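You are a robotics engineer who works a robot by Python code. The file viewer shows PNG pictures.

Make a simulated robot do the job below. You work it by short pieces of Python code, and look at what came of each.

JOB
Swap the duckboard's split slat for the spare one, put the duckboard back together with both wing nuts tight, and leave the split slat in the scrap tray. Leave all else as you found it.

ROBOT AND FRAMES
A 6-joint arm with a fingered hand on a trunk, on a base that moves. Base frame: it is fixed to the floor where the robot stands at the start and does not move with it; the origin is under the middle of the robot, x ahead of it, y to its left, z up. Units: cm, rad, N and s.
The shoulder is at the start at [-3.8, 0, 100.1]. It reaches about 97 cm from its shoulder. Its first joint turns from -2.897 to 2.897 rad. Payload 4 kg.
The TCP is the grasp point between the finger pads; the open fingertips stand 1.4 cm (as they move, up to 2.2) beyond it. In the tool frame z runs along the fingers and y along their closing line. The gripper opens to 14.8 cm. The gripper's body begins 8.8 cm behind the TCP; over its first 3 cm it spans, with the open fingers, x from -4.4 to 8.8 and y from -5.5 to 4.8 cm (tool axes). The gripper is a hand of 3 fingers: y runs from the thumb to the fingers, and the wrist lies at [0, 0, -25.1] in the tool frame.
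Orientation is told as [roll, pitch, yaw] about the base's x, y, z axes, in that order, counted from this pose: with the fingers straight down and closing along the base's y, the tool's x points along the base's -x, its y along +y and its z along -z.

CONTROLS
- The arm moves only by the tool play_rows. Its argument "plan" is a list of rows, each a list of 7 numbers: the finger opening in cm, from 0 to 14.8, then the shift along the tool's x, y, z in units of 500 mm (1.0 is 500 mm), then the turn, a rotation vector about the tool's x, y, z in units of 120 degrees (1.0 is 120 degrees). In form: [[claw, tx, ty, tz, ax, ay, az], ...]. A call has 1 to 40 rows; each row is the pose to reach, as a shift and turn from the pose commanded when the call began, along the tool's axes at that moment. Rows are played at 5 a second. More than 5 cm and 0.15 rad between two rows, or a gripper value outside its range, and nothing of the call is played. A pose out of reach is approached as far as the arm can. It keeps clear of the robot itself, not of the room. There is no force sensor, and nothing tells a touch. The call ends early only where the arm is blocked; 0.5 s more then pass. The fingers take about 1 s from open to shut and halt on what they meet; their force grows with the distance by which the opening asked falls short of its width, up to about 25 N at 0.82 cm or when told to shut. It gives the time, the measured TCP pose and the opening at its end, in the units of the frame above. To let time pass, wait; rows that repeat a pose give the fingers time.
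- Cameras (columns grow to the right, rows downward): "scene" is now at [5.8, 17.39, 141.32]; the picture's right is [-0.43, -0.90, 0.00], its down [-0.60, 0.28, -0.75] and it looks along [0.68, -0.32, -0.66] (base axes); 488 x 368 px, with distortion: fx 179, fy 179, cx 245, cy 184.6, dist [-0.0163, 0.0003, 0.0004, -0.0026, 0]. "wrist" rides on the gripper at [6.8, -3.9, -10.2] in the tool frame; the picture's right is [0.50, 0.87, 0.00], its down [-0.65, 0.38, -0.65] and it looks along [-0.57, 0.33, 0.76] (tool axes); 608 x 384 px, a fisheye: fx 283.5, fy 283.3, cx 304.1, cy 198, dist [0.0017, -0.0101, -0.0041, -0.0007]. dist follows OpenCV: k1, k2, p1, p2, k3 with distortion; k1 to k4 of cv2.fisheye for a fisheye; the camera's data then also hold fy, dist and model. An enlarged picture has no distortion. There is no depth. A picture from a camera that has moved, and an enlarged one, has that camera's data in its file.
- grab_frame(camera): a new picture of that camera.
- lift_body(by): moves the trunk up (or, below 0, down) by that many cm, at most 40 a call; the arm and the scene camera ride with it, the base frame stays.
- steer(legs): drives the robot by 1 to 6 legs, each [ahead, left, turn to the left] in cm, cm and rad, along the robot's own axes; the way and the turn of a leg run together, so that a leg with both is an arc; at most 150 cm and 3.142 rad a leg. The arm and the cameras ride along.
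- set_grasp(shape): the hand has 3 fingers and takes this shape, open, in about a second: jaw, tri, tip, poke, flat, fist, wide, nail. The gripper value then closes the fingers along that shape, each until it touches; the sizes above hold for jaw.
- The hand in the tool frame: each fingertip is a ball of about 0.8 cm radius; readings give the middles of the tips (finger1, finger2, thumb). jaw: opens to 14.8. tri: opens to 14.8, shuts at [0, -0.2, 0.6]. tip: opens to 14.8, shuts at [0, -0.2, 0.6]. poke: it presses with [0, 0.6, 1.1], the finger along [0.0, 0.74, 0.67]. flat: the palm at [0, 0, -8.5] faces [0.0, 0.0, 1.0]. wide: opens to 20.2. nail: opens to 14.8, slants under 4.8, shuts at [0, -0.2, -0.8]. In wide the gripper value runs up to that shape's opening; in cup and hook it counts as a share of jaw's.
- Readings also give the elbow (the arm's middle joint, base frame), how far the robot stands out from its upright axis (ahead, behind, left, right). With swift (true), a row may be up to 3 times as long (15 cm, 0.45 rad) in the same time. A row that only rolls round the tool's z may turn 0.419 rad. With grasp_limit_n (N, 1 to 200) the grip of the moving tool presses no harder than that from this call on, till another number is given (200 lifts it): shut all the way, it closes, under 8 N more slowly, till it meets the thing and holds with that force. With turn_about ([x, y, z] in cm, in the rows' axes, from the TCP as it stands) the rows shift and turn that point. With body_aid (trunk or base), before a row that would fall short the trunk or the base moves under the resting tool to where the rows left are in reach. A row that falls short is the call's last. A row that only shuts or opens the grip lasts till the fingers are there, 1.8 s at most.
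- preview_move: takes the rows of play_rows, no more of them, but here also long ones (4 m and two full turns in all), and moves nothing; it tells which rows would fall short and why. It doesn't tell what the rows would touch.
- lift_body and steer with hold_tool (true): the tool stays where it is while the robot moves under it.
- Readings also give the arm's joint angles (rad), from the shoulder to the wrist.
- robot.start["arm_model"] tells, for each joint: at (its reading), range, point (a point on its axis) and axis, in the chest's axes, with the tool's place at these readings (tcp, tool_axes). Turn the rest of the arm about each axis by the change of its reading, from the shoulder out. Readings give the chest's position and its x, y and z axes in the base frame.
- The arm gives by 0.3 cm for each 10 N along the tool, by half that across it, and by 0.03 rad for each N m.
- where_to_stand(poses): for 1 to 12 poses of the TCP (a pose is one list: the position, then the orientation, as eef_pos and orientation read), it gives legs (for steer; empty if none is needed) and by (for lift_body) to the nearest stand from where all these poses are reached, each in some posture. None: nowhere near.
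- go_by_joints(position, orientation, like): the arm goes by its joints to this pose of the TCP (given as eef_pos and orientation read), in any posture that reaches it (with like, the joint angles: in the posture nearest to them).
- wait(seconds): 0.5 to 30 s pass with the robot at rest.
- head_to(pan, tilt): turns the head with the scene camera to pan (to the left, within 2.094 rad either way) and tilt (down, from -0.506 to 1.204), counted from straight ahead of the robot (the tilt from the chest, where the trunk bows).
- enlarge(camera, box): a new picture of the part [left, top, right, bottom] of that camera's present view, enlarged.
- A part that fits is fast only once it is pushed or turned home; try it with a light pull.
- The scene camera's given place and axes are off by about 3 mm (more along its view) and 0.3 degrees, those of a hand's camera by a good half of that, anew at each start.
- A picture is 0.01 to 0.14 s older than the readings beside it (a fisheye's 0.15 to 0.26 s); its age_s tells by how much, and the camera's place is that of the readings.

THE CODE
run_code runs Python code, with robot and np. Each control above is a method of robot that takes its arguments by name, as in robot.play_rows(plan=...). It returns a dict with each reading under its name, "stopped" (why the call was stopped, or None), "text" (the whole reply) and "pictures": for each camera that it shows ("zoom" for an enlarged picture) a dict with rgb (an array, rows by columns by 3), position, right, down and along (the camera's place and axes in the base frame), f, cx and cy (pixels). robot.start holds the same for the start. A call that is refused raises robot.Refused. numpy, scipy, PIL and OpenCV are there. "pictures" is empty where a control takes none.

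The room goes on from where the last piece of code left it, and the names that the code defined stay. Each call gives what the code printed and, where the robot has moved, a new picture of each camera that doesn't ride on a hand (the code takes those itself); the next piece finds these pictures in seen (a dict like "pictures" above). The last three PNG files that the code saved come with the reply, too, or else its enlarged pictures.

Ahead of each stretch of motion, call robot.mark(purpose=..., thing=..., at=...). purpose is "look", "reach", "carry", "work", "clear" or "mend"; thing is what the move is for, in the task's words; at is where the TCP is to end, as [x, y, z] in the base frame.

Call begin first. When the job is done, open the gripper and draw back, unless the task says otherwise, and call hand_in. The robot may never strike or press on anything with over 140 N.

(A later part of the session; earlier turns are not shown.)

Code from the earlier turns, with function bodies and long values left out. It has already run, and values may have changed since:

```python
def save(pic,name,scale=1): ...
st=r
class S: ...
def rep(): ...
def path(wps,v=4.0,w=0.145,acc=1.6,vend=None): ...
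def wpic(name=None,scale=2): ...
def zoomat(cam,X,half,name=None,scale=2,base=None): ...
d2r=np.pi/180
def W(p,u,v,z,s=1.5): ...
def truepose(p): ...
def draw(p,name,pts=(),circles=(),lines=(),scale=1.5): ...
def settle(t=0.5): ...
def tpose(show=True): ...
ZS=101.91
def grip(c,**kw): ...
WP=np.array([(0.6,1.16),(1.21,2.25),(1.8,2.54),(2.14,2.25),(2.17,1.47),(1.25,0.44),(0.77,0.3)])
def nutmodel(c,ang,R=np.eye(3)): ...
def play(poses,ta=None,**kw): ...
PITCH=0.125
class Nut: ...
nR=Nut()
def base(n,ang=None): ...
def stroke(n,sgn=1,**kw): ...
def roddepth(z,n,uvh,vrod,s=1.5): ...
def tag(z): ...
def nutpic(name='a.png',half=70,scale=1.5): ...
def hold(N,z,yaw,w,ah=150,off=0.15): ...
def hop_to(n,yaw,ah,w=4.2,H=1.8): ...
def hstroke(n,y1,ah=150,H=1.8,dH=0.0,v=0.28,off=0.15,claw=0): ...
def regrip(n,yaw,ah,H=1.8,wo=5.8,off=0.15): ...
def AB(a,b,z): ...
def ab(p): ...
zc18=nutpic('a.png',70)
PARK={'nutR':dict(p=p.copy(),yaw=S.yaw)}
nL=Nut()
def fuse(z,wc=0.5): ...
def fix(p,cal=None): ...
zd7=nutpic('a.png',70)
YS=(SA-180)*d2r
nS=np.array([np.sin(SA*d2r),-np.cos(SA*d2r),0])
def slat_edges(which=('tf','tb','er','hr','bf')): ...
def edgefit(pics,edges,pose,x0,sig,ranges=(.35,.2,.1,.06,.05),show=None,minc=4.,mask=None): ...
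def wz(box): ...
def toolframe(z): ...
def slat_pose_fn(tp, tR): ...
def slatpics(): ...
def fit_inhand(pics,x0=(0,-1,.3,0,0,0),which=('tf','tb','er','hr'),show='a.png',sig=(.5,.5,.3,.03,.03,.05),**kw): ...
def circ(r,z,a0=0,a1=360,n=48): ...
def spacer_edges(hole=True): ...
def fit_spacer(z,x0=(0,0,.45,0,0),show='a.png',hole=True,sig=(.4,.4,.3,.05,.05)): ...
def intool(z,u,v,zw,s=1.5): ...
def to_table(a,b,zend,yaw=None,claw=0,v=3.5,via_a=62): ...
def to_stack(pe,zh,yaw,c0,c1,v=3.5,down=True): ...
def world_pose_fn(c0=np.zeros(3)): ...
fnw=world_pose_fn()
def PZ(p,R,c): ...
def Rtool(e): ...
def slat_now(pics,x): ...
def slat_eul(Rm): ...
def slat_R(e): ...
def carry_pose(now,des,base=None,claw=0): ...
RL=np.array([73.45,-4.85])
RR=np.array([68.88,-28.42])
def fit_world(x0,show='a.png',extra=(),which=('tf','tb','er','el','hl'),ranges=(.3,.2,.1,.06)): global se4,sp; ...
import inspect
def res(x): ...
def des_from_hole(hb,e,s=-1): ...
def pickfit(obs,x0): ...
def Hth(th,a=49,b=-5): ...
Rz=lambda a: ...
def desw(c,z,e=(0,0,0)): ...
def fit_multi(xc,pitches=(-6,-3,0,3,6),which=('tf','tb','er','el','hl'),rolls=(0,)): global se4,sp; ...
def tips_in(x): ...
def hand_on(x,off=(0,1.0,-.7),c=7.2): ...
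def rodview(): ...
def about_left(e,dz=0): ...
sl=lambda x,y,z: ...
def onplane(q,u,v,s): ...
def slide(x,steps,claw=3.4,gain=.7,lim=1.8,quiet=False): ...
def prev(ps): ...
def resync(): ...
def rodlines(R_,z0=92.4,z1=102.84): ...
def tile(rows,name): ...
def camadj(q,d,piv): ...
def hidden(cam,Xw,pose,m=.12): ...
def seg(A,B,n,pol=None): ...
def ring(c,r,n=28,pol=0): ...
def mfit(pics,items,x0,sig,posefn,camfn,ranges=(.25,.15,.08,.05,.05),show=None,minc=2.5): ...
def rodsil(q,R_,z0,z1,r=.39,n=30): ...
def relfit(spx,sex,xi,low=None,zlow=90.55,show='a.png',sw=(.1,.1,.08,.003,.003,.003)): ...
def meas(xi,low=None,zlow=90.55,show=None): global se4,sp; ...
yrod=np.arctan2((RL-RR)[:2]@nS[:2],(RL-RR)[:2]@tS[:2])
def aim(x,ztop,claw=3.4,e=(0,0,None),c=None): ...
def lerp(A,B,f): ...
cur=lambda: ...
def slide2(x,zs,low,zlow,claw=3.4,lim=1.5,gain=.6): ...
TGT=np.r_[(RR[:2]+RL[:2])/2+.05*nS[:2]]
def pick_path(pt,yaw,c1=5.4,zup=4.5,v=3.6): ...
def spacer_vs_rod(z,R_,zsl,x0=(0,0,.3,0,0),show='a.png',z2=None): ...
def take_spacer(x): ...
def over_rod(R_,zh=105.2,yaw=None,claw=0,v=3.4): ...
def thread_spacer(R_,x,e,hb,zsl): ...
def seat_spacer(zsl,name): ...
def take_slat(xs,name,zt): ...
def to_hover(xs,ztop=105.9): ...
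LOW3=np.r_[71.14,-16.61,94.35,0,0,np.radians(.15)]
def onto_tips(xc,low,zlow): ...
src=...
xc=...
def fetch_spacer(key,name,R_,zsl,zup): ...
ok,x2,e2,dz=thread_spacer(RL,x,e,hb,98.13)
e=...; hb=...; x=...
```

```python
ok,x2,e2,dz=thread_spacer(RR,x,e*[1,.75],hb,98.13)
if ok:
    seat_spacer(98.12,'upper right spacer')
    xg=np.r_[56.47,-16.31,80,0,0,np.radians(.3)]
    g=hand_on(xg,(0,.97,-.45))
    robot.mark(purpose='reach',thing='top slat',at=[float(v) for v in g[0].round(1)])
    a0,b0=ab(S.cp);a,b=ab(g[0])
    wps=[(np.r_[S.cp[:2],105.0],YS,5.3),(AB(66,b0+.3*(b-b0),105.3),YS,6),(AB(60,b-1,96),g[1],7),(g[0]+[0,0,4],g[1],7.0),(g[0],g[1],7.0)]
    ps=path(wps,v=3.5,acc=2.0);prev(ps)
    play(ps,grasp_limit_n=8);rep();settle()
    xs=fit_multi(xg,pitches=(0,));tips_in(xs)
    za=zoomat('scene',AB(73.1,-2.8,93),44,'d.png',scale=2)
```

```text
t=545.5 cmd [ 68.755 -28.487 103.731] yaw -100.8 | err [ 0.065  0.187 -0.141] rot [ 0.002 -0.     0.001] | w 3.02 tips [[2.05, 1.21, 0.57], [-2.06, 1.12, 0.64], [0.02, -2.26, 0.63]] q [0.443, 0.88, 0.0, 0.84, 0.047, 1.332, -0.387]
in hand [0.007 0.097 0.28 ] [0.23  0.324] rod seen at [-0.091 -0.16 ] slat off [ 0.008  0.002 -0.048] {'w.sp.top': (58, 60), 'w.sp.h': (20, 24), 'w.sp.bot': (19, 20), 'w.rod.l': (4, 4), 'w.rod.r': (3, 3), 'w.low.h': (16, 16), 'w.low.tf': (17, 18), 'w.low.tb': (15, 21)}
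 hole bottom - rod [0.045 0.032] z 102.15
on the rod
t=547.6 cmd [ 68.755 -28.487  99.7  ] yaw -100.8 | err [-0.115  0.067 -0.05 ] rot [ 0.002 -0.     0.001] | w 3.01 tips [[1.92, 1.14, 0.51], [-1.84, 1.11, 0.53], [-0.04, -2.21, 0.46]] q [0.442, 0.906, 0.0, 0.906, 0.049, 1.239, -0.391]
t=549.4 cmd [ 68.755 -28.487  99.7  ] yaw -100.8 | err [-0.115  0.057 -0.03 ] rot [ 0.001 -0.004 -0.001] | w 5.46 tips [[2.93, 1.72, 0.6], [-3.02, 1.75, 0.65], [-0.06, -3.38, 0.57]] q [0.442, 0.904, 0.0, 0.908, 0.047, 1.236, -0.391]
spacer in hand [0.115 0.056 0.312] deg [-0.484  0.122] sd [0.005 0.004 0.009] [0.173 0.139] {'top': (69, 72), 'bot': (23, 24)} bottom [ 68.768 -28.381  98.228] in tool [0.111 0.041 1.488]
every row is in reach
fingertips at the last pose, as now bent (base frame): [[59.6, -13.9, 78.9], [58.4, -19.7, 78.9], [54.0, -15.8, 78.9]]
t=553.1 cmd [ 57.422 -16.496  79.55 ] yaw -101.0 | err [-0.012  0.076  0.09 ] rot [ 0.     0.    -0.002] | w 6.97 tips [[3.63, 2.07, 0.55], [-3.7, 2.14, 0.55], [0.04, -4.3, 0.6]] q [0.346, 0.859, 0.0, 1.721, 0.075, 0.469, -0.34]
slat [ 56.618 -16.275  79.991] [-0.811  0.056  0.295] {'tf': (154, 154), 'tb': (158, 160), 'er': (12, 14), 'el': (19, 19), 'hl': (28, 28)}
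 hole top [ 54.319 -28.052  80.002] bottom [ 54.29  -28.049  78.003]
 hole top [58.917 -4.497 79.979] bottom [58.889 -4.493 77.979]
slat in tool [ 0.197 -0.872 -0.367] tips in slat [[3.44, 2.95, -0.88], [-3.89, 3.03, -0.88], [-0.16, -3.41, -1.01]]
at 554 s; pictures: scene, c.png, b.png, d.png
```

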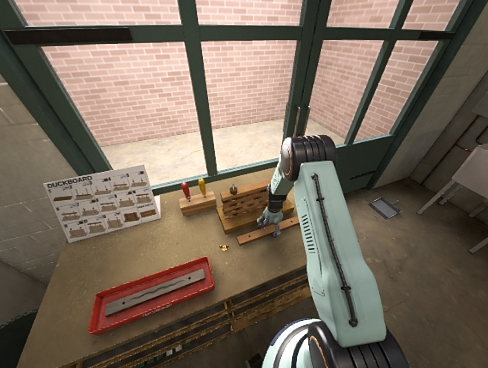

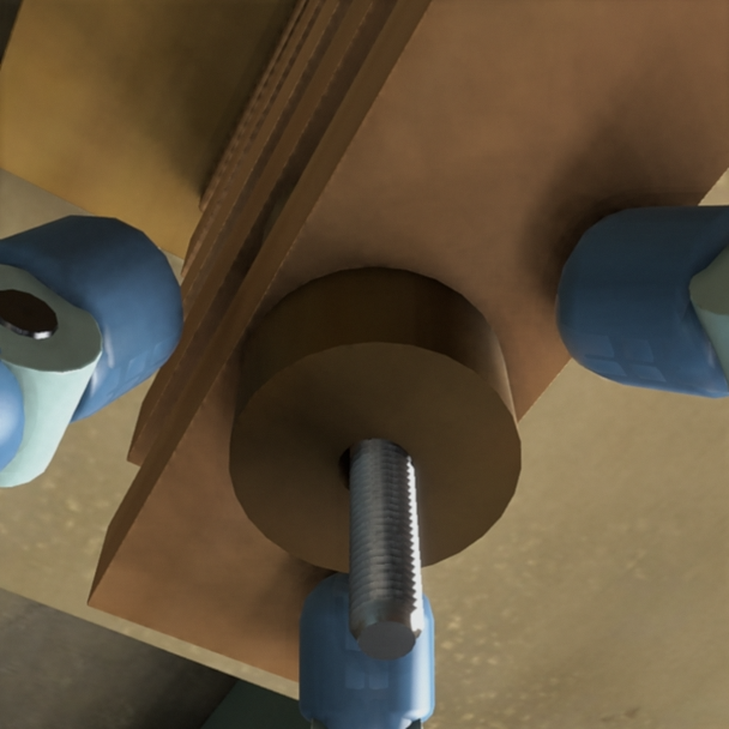

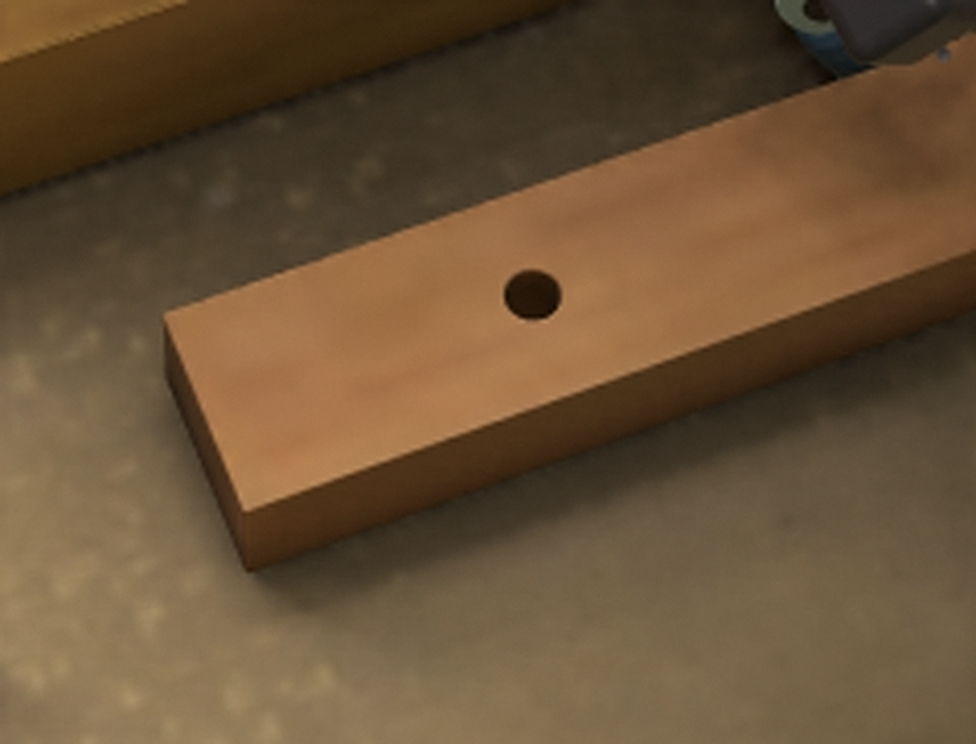

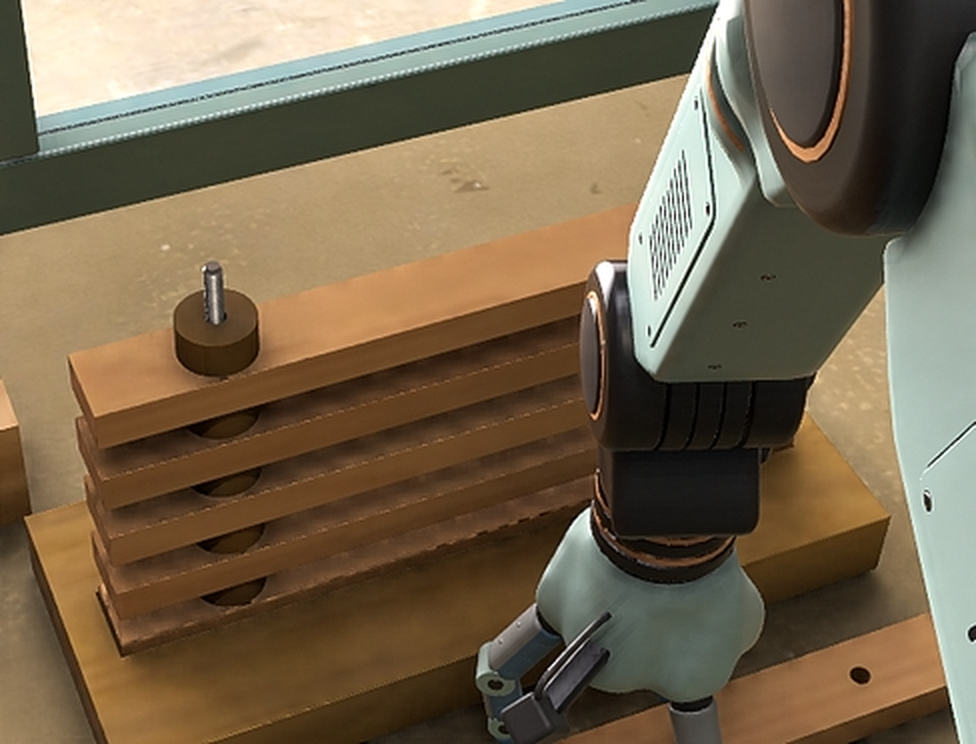

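```python
xs=take_slat(xs,'top slat',101.5)
```

```text
t=554.3 cmd [ 57.556 -16.321  79.4  ] yaw -101.0 | err [-0.146 -0.009  0.08 ] rot [-0.002 -0.002 -0.   ] | w 5.79 tips [[3.04, 1.83, 0.5], [-3.01, 1.81, 0.53], [-0.03, -3.75, 0.51]] q [0.342, 0.862, 0.0, 1.719, 0.073, 0.464, -0.335]
t=555.0 cmd [ 57.556 -16.321  79.4  ] yaw -101.0 | err [-0.176 -0.039  0.11 ] rot [-0.002 -0.002 -0.   ] | w 5.4 tips [[2.78, 1.7, 0.46], [-2.52, 1.64, 0.51], [-0.04, -3.6, 0.61]] q [0.342, 0.862, 0.0, 1.721, 0.07, 0.464, -0.333]
t=555.8 cmd [ 57.556 -16.321  79.4  ] yaw -101.0 | err [-0.186 -0.009  0.11 ] rot [ 0.001  0.004 -0.   ] | w 5.0 tips [[2.31, 1.58, 0.52], [-2.29, 1.52, 0.42], [-0.04, -3.6, 0.61]] q [0.342, 0.864, 0.0, 1.716, 0.072, 0.473, -0.335]
t=557.1 cmd [ 57.556 -16.321  81.3  ] yaw -101.0 | err [-0.016  0.081 -0.09 ] rot [-0.001  0.001  0.002] | w 5.04 tips [[2.35, 1.5, 0.4], [-2.35, 1.49, 0.54], [-0.04, -3.6, 0.61]] q [0.344, 0.822, 0.0, 1.733, 0.072, 0.494, -0.335]
slat [ 56.448 -16.157  81.76 ] [ 1.356 -0.039  0.506] {'tf': (137, 137), 'tb': (132, 149), 'er': (11, 11), 'el': (19, 19), 'hl': (28, 28)}
 hole top [ 54.106 -27.926  81.752] bottom [ 54.153 -27.934  79.753]
 hole top [58.79  -4.388 81.769] bottom [58.837 -4.396 79.769]
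slat in tool [-0.077 -1.103 -0.365] tips in slat [[2.44, 2.57, -0.83], [-2.23, 2.68, -0.86], [0.03, -2.52, -0.92]]
at 558 s; pictures: scene, b.png
```

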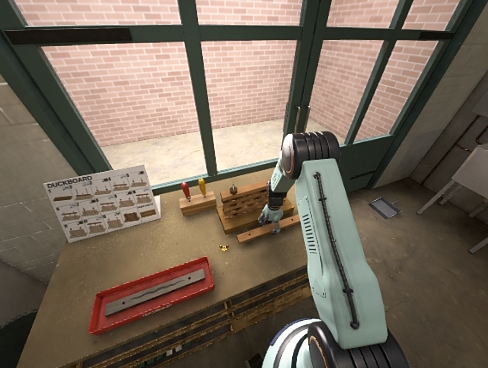

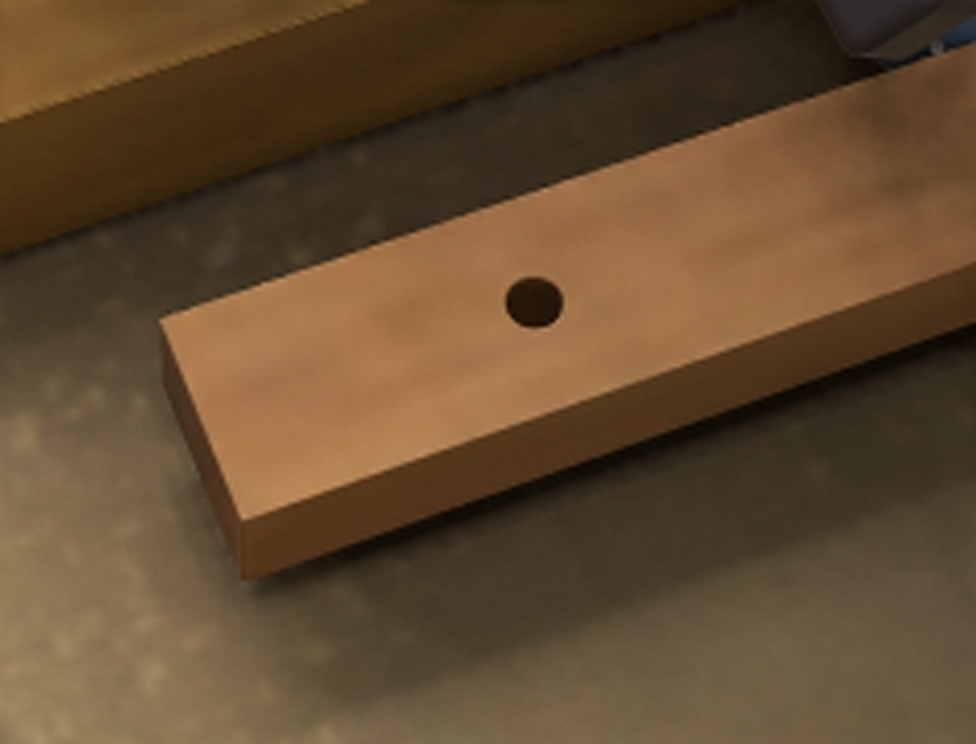

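```python
to_hover(xs)
xs=fit_multi(np.r_[TGT,105.9,0,0,yrod],pitches=(0,))
xc,LOW2=meas(xs,None,98.13,show='a.png')
```

```text
every row is in reach
fingertips at the last pose, as now bent (base frame): [[74.1, -14.7, 104.9], [73.3, -19.3, 104.9], [68.7, -16.1, 104.9]]
t=561.0 cmd [ 72.312 -16.801 105.413] yaw -100.8 | err [-0.132 -0.019 -0.123] rot [-0.001  0.005  0.001] | w 5.01 tips [[2.17, 1.63, 0.4], [-2.09, 1.49, 0.38], [-0.03, -3.47, 0.56]] q [0.257, 0.806, 0.0, 0.92, 0.019, 1.346, -0.195]
slat [ 71.287 -16.741 105.904] [-0.364  0.341  0.473] {'tf': (131, 131), 'tb': (118, 142), 'er': (10, 10), 'el': (19, 19), 'hl': (28, 28)}
 hole top [ 68.951 -28.511 105.976] bottom [ 68.936 -28.52  103.976]
 hole top [ 73.622  -4.97  105.833] bottom [ 73.607  -4.979 103.833]
held [ 71.405 -16.803 105.824] [-0.279  0.49   0.531] sd [0.068 0.035 0.061] [0.17 0.12 0.13]
 wrist adj [ 0.121 -0.009 -0.013] [ 0.016  0.    -0.071] scene adj [-0.013  0.02   0.003] low [ 71.133 -16.573] 0.25
  {'w.held.tf': (88, 88), 'w.held.tb': (87, 88), 'w.low.tf': (55, 56), 'w.held.er': (13, 13), 'w.held.hr': (24, 28), 'w.low.er': (3, 3), 's.held.tf': (48, 48), 's.held.bf': (47, 48), 's.held.tb': (54, 54), 's.held.el': (25, 25), 's.held.hl': (28, 28), 's.world.rodl': (11, 21), 's.world.rodr': (21, 21)}
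  hole bottom - rod: n 0.192 t -0.132 z 103.93
  hole bottom - rod: n 0.321 t -0.143 z 103.72
at 561 s; pictures: scene, b.png, a.png
```

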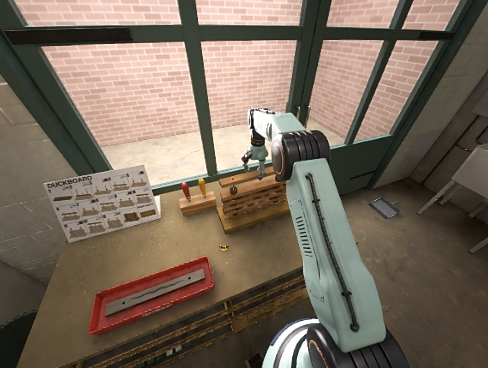

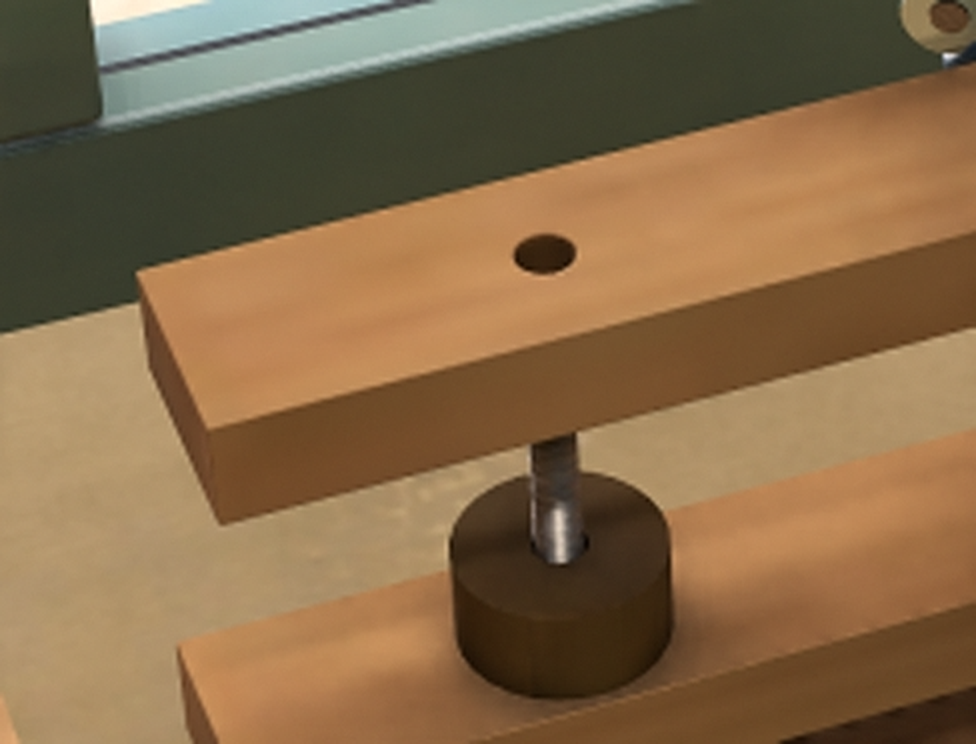

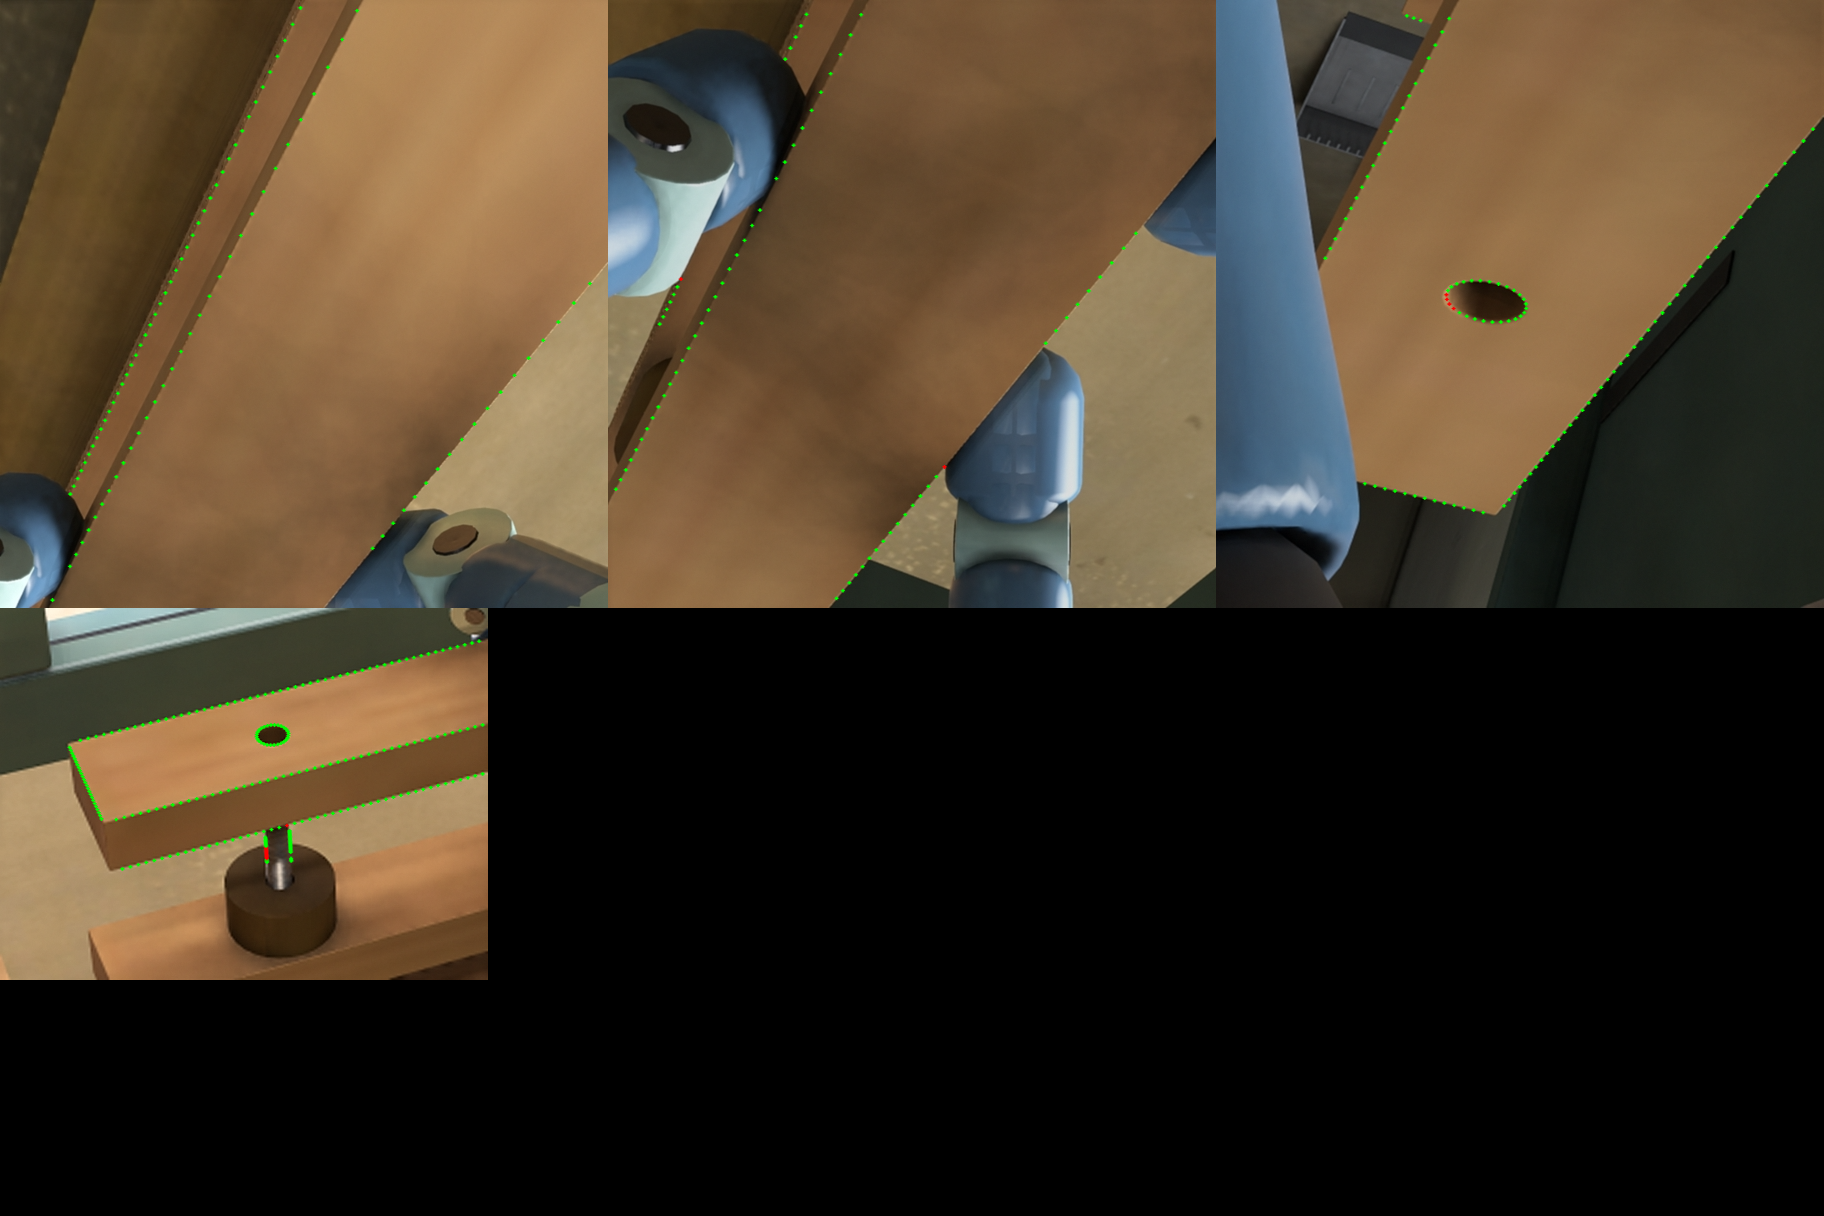

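```python
LOW2=np.r_[71.14,-16.60,98.13,0,0,np.radians(.22)]
g=aim(xc,105.25);A=cur()
play([lerp(A,g,f) for f in (.4,.85,1)]);rep();settle()
xc,_=meas(np.r_[TGT,105.25,0,0,yrod],LOW2,98.13)
p0,Rm=fnw(xc);ee=[(p0+Rm@[12*s_,0,-2])[:2]-R_[:2]-.04*nS[:2] for s_,R_ in((-1,RR),(1,RL))];print(ee)
if max(np.linalg.norm(e_) for e_ in ee)<.15:
    g=aim(xc,104.4,c=TGT-.02*nS[:2]);A=cur()
    play([(np.r_[(A[0][:2]+g[0][:2]*3)/4,A[0][2]-.18],g[1],3.4,g[3]),(np.r_[g[0][:2],(A[0][2]*.35+g[0][2]*.65)],g[1],3.4,g[3]),g]);rep();settle()
    xc,_=meas(np.r_[TGT,104.4,0,0,yrod],LOW2,98.13)
```

```text
t=562.3 cmd [ 72.124 -16.634 104.845] yaw -100.4 | err [-0.044  0.094 -0.235] rot [-0.005  0.    -0.004] | w 4.9 tips [[2.05, 1.53, 0.38], [-2.09, 1.49, 0.38], [-0.03, -3.47, 0.56]] q [0.258, 0.791, 0.0, 0.969, 0.026, 1.302, -0.199]
held [ 71.252 -16.619 105.206] [-0.078 -0.074  0.454] sd [0.032 0.023 0.046] [0.17 0.1  0.06]
 wrist adj [ 0.129 -0.029 -0.045] [ 0.012 -0.043 -0.064] scene adj [-0.028 -0.008 -0.012] low [ 71.131 -16.599] 0.22
  {'w.held.tf': (88, 88), 'w.held.tb': (88, 90), 'w.low.tf': (73, 77), 'w.held.er': (13, 13), 'w.held.hr': (24, 28), 'w.low.er': (1, 1), 's.held.tf': (48, 48), 's.held.bf': (47, 48), 's.held.tb': (53, 53), 's.held.el': (24, 25), 's.held.hl': (28, 28), 's.world.rodl': (8, 8), 's.world.rodr': (8, 12)}
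  hole bottom - rod: n 0.031 t 0.039 z 103.19
  hole bottom - rod: n 0.128 t 0.029 z 103.22
[array([-0.001,  0.04 ]), array([0.092, 0.012])]
t=563.8 cmd [ 72.067 -16.653 104.041] yaw -100.2 | err [0.093 0.123 0.019] rot [-0.005 -0.001 -0.001] | w 4.92 tips [[2.19, 1.57, 0.4], [-2.09, 1.49, 0.38], [-0.01, -3.63, 0.7]] q [0.257, 0.794, 0.0, 0.984, 0.028, 1.283, -0.208]
held [ 71.226 -16.627 104.401] [-0.042 -0.424 -0.165] sd [0.034 0.071 0.051] [0.17 0.1  0.06]
 wrist adj [ 0.134 -0.017 -0.024] [-0.021 -0.022 -0.05 ] scene adj [-0.028  0.006 -0.015] low [ 71.133 -16.597] 0.22
  {'w.held.tf': (89, 89), 'w.held.tb': (89, 91), 'w.low.tf': (75, 79), 'w.held.er': (14, 14), 'w.held.hr': (25, 28), 'w.low.er': (2, 2), 's.held.tf': (48, 48), 's.held.bf': (48, 48), 's.held.tb': (54, 54), 's.held.el': (24, 25), 's.held.hl': (28, 28)}
  hole bottom - rod: n 0.139 t 0.039 z 102.31
  hole bottom - rod: n -0.024 t 0.029 z 102.49
at 564 s; pictures: scene, b.png
```

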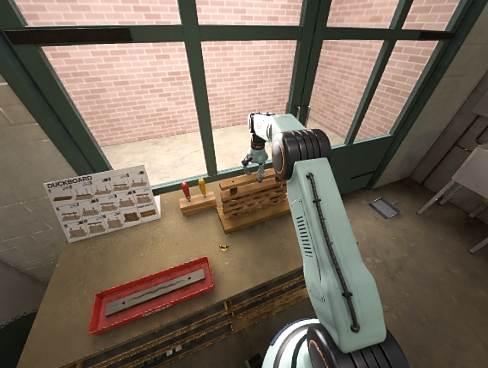

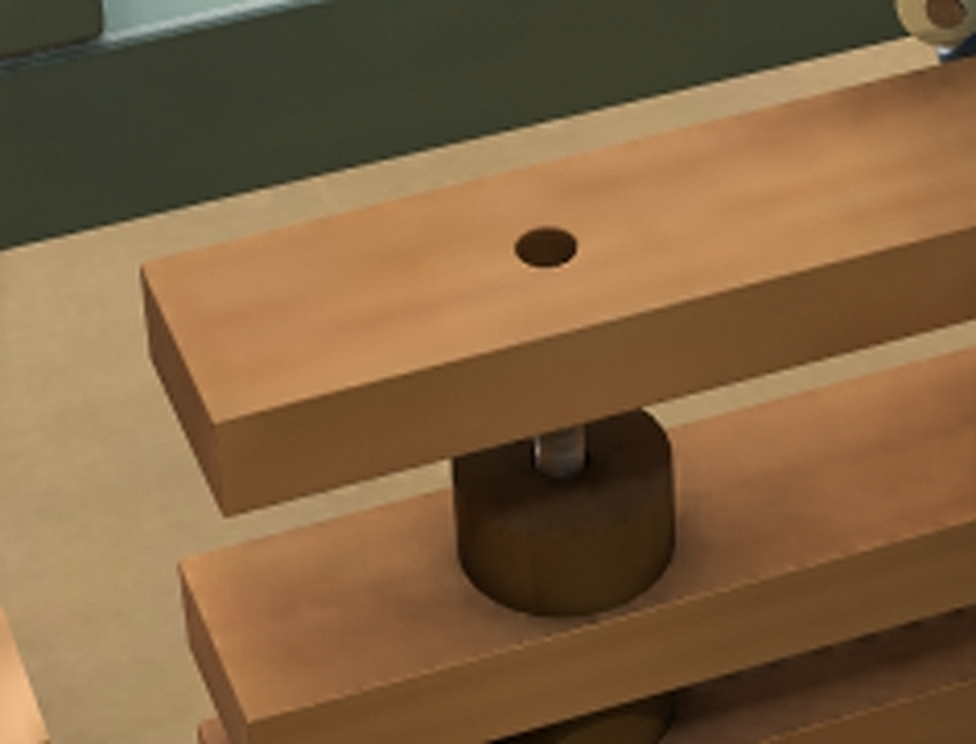

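```python
xc=slide2(xc,(103.3,101.88),LOW2,98.13)
pw=wpic('d.png')
print(nR,nL)
```

```text
t=565.8 cmd [ 72.059 -16.667 102.94 ] yaw -100.2 | err [ 0.061  0.067 -0.01 ] rot [-0.005 -0.001 -0.003] | w 5.0 tips [[2.19, 1.57, 0.4], [-2.09, 1.44, 0.35], [-0.01, -3.63, 0.7]] q [0.257, 0.801, 0.0, 1.004, 0.028, 1.258, -0.208]
held [ 71.151 -16.584 103.321] [0.685 0.364 0.014] sd [0.033 0.072 0.051] [0.17 0.1  0.06]
 wrist adj [ 0.162  0.005 -0.034] [-0.009 -0.041 -0.009] scene adj [-0.025  0.012 -0.027] low [ 71.13  -16.599] 0.22
  {'w.held.tf': (86, 86), 'w.held.tb': (89, 90), 'w.low.tf': (80, 83), 'w.held.er': (13, 13), 'w.held.hr': (24, 28), 'w.low.er': (1, 1), 's.held.tf': (48, 48), 's.held.bf': (48, 48), 's.held.tb': (54, 54), 's.held.el': (24, 25), 's.held.hl': (28, 28)}
  hole bottom - rod: n 0.045 t 0.040 z 101.40
  hole bottom - rod: n -0.043 t 0.030 z 101.25
t=567.3 cmd [ 72.09  -16.698 101.499] yaw -100.2 | err [0.02  0.118 0.011] rot [-0.005  0.    -0.001] | w 4.92 tips [[2.1, 1.59, 0.42], [-2.06, 1.53, 0.39], [-0.01, -3.63, 0.7]] q [0.257, 0.815, 0.0, 1.016, 0.026, 1.23, -0.209]
held [ 71.252 -16.655 101.929] [0.202 0.101 0.026] sd [0.029 0.022 0.043] [0.17 0.1  0.06]
 wrist adj [ 0.173  0.02  -0.022] [-0.07  -0.031 -0.078] scene adj [-0.016 -0.033  0.023] low [ 71.131 -16.593] 0.22
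  {'w.held.tf': (87, 87), 'w.held.tb': (88, 89), 'w.low.tf': (61, 85), 'w.held.er': (13, 13), 'w.held.hr': (21, 22), 'w.low.er': (1, 1), 's.held.tf': (50, 50), 's.held.bf': (50, 50), 's.held.tb': (55, 55), 's.held.el': (25, 25), 's.held.hl': (20, 22), 's.world.rodl': (6, 6), 's.world.rodr': (2, 6)}
  hole bottom - rod: n 0.137 t -0.002 z 99.95
  hole bottom - rod: n 0.055 t -0.011 z 99.91
<Nut object at 0x7f4c2e042ba0> <Nut object at 0x7f4c2e0374d0>
at 567 s; pictures: scene, b.png, d.png
```

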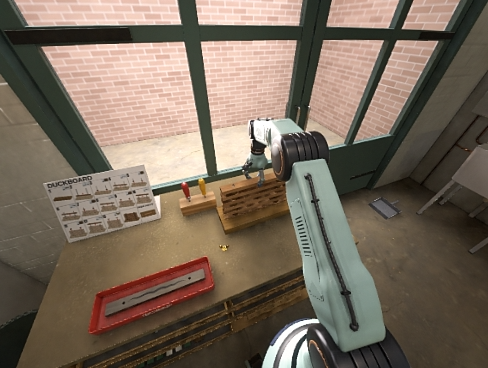

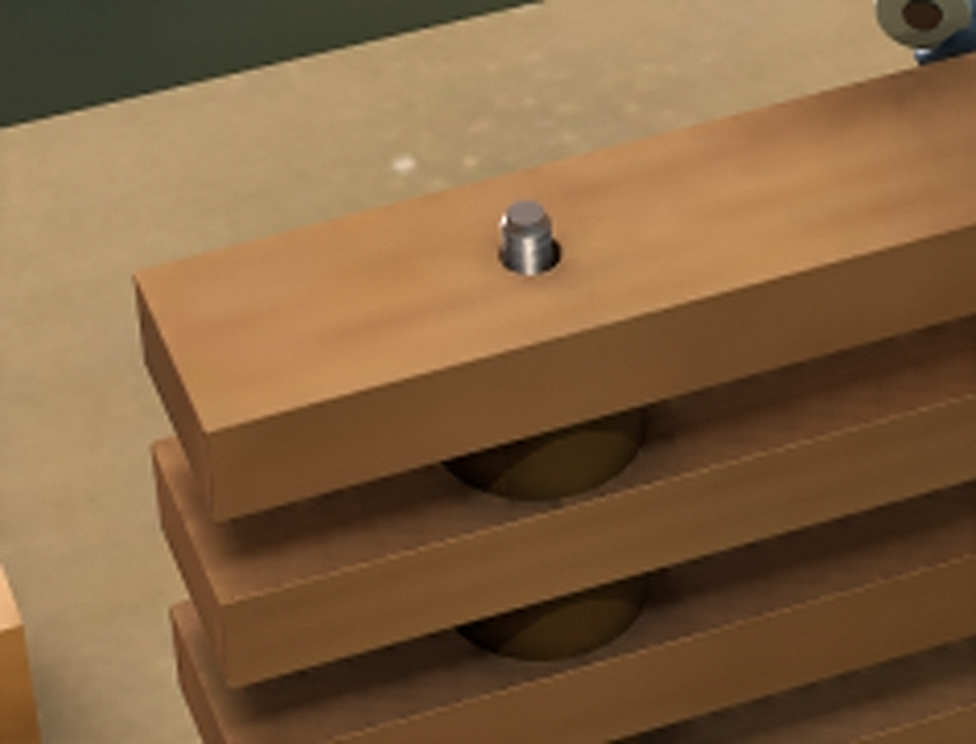

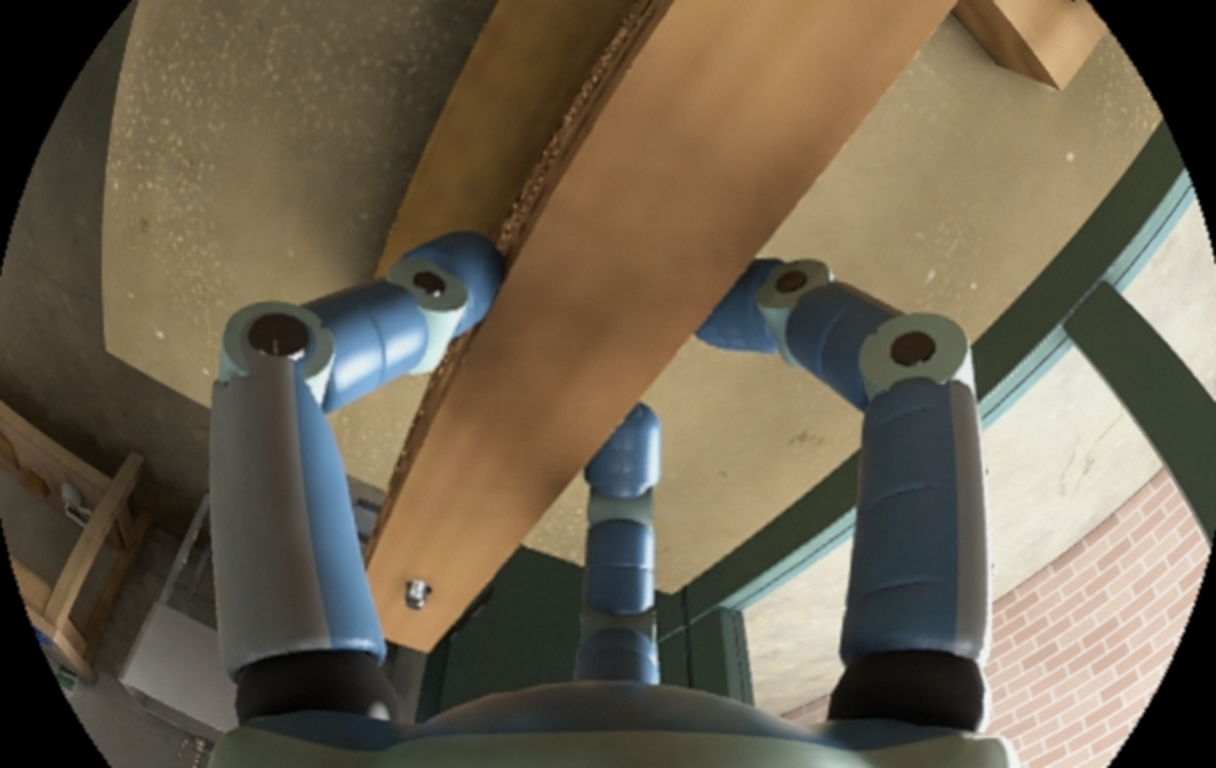

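```python
print(nR.__dict__,nL.__dict__,WP,PITCH,ZS)
zn=zoomat('scene',np.array([60.74,8.64,79]),8,'a.png',scale=2)
tile([[zc18,zd7]],'c.png')
```

```text
{'N': array([ 68.975, -28.31 ]), 'ang': 2445.0, 'ang0': 79.0, 'lim': (-290, 45)} {'N': array([73.42, -4.72]), 'ang': 1440.0, 'ang0': 79.0, 'lim': (-269, 66)} [[0.6  1.16]
 [1.21 2.25]
 [1.8  2.54]
 [2.14 2.25]
 [2.17 1.47]
 [1.25 0.44]
 [0.77 0.3 ]] 0.125 101.91
at 567 s; pictures: a.png, c.png
```

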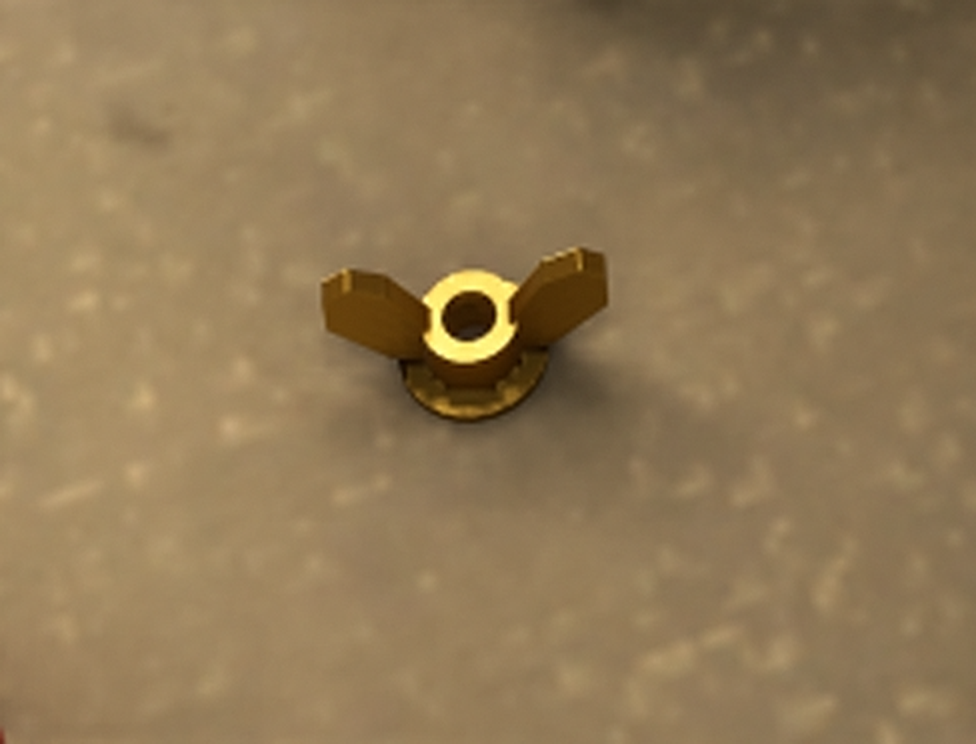

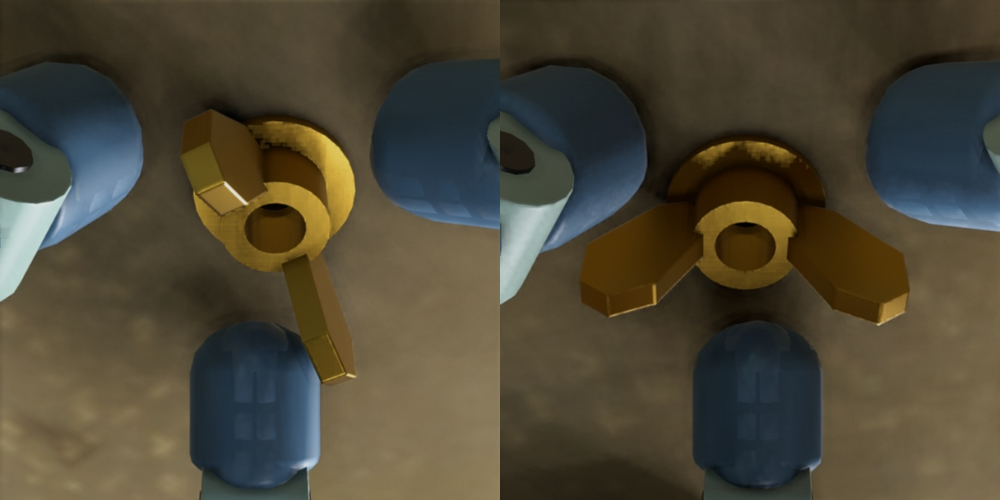

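```python
c_=W(zn,470,315,78+1.16,2);w1=W(zn,345,272,80.54,2);w2=W(zn,582,251,80.54,2)
wing=np.degrees(np.arctan2(*(w1-w2)[1::-1]))%180;print(c_,w1,w2,wing,(w1+w2)/2)
NL=np.array([60.74,8.64])+0
o=W(zd7,0,0,79.16) # (test only)
def nut_edges():
    E={}
    def arc(r,h,a0,a1,n,pol=0):
        th=np.radians(np.linspace(a0,a1,n));U=np.stack([np.cos(th),np.sin(th),0*th],1)
        return dict(P=r*U+[0,0,h],D=np.stack([-U[:,1],U[:,0],0*th],1),N=pol*U if pol else None,small=r<.9)
    return arc
arc=nut_edges()
robot.mark(purpose='clear',thing='top slat',at=[72.1,-16.7,106])
play([(S.cp,S.yaw,6.8,tuple(S.tilt))]);rep()
yn=np.radians((wing+60)-180);print('yaw',np.degrees(yn))
pn=hold(c_[:2],79.75,yn,4.4,150)[0];print(pn)
robot.mark(purpose='reach',thing='left wing nut',at=[float(v) for v in pn.round(1)])
a0,b0=ab(S.cp);a,b=ab(pn);y0=S.yaw;tl=tuple(S.tilt)
wps=[(S.cp+[0,0,3.6],y0,6.8,tl),(AB(a0-8,b0+.25*(b-b0),105.2),y0+.25*(yn-y0),6),(AB(a+1.5,b-1.5,93),y0+.85*(yn-y0),4.8),(pn+[0,0,5],yn,4.6),(pn+[0,0,1.6],yn,4.6)]
ps=path(wps,v=3.6,acc=2.0);prev(ps)
play(ps,grasp_limit_n=4);rep();settle()
z=nutpic('a.png',70)
draw(z,'c.png',**nutmodel(np.r_[c_[:2],78],np.radians(wing)))
```

```text
[60.996  8.332 79.16 ] [61.944  9.9   80.54 ] [60.263  6.635 80.54 ] 62.75871188494008 [61.103  8.267 80.54 ]
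t=568.6 cmd [ 72.09  -16.698 101.499] yaw -100.2 | err [ 0.02   0.118 -0.019] rot [-0.005  0.    -0.001] | w 6.75 tips [[3.57, 2.08, 0.56], [-3.57, 2.02, 0.67], [-0.01, -4.2, 0.66]] q [0.257, 0.815, 0.0, 1.018, 0.028, 1.229, -0.209]
yaw -57.241288115059916
[60.863  8.401 79.75 ]
every row is in reach
fingertips at the last pose, as now bent (base frame): [[60.6, 12.6, 80.7], [64.5, 6.6, 80.7], [57.2, 6.2, 80.7]]
t=572.1 cmd [60.863  8.401 81.35 ] yaw -57.2 | err [-0.133  0.139 -0.29 ] rot [-0.002  0.002  0.003] | w 4.52 tips [[2.79, 1.58, 0.63], [-2.6, 1.66, 0.63], [-0.02, -3.1, 0.56]] q [-0.15, 0.785, 0.0, 1.82, -0.037, 0.44, -0.513]
at 573 s; pictures: scene, a.png, c.png
```

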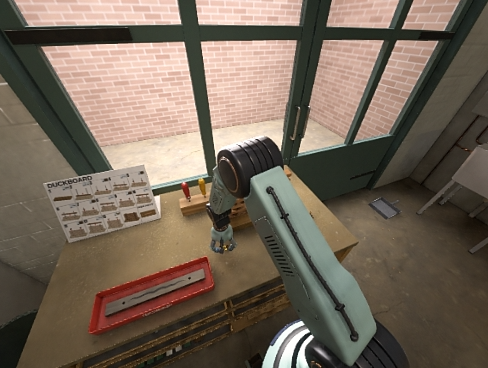

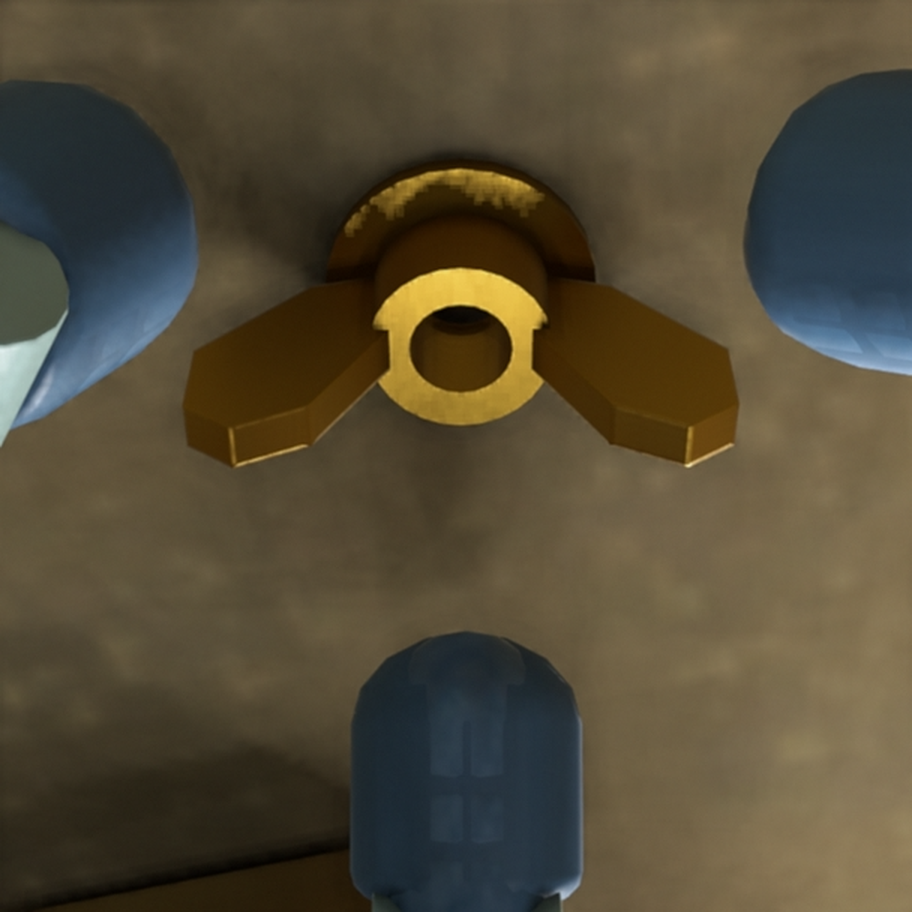

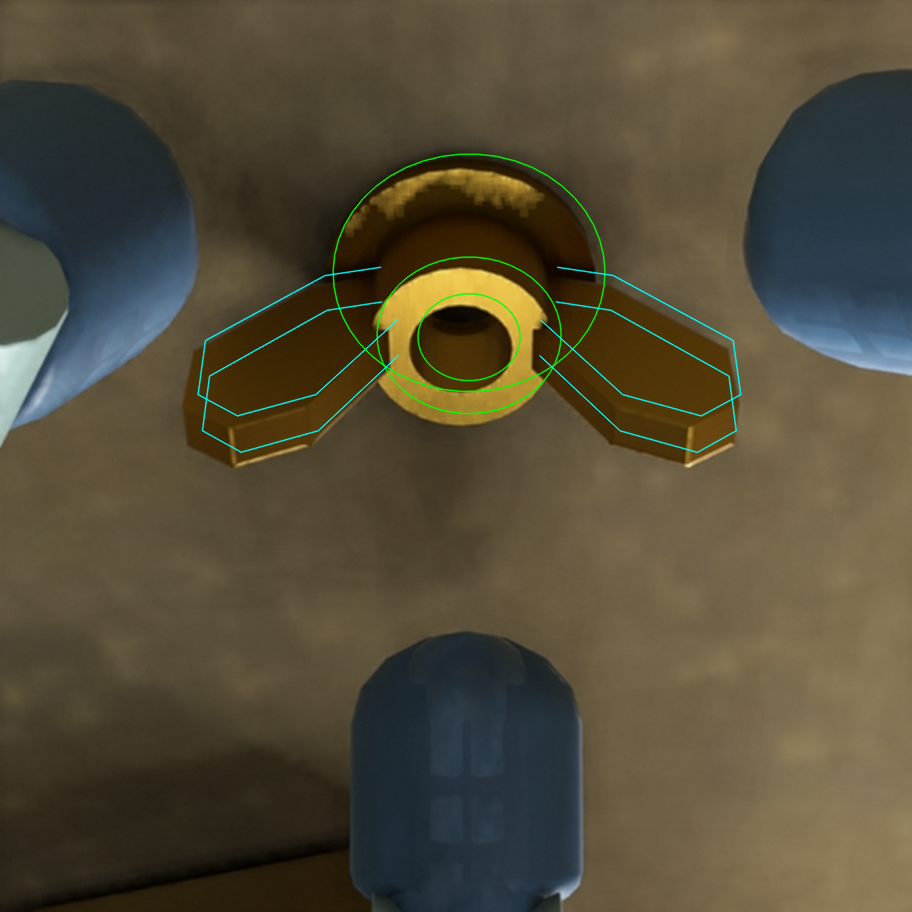

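```python
p=tpose()
z=nutpic('a.png',110)
m=nutmodel([60.9,8.4,78.0],62.8*d2r)
draw(z,'b.png',**m)
print(st['fingertips'],st['gripper_width'])
save(p,'c.png',2)
```

```text
campose [60.763  8.411 81.35 ] err [-0.099  0.01   0.   ] rot [-0.002  0.001  0.002] | read err [-0.133  0.129 -0.27 ]
[[2.79, 1.58, 0.63], [-2.6, 1.66, 0.63], [-0.02, -3.1, 0.56]] 4.52
at 573 s; pictures: a.png, b.png, c.png
```

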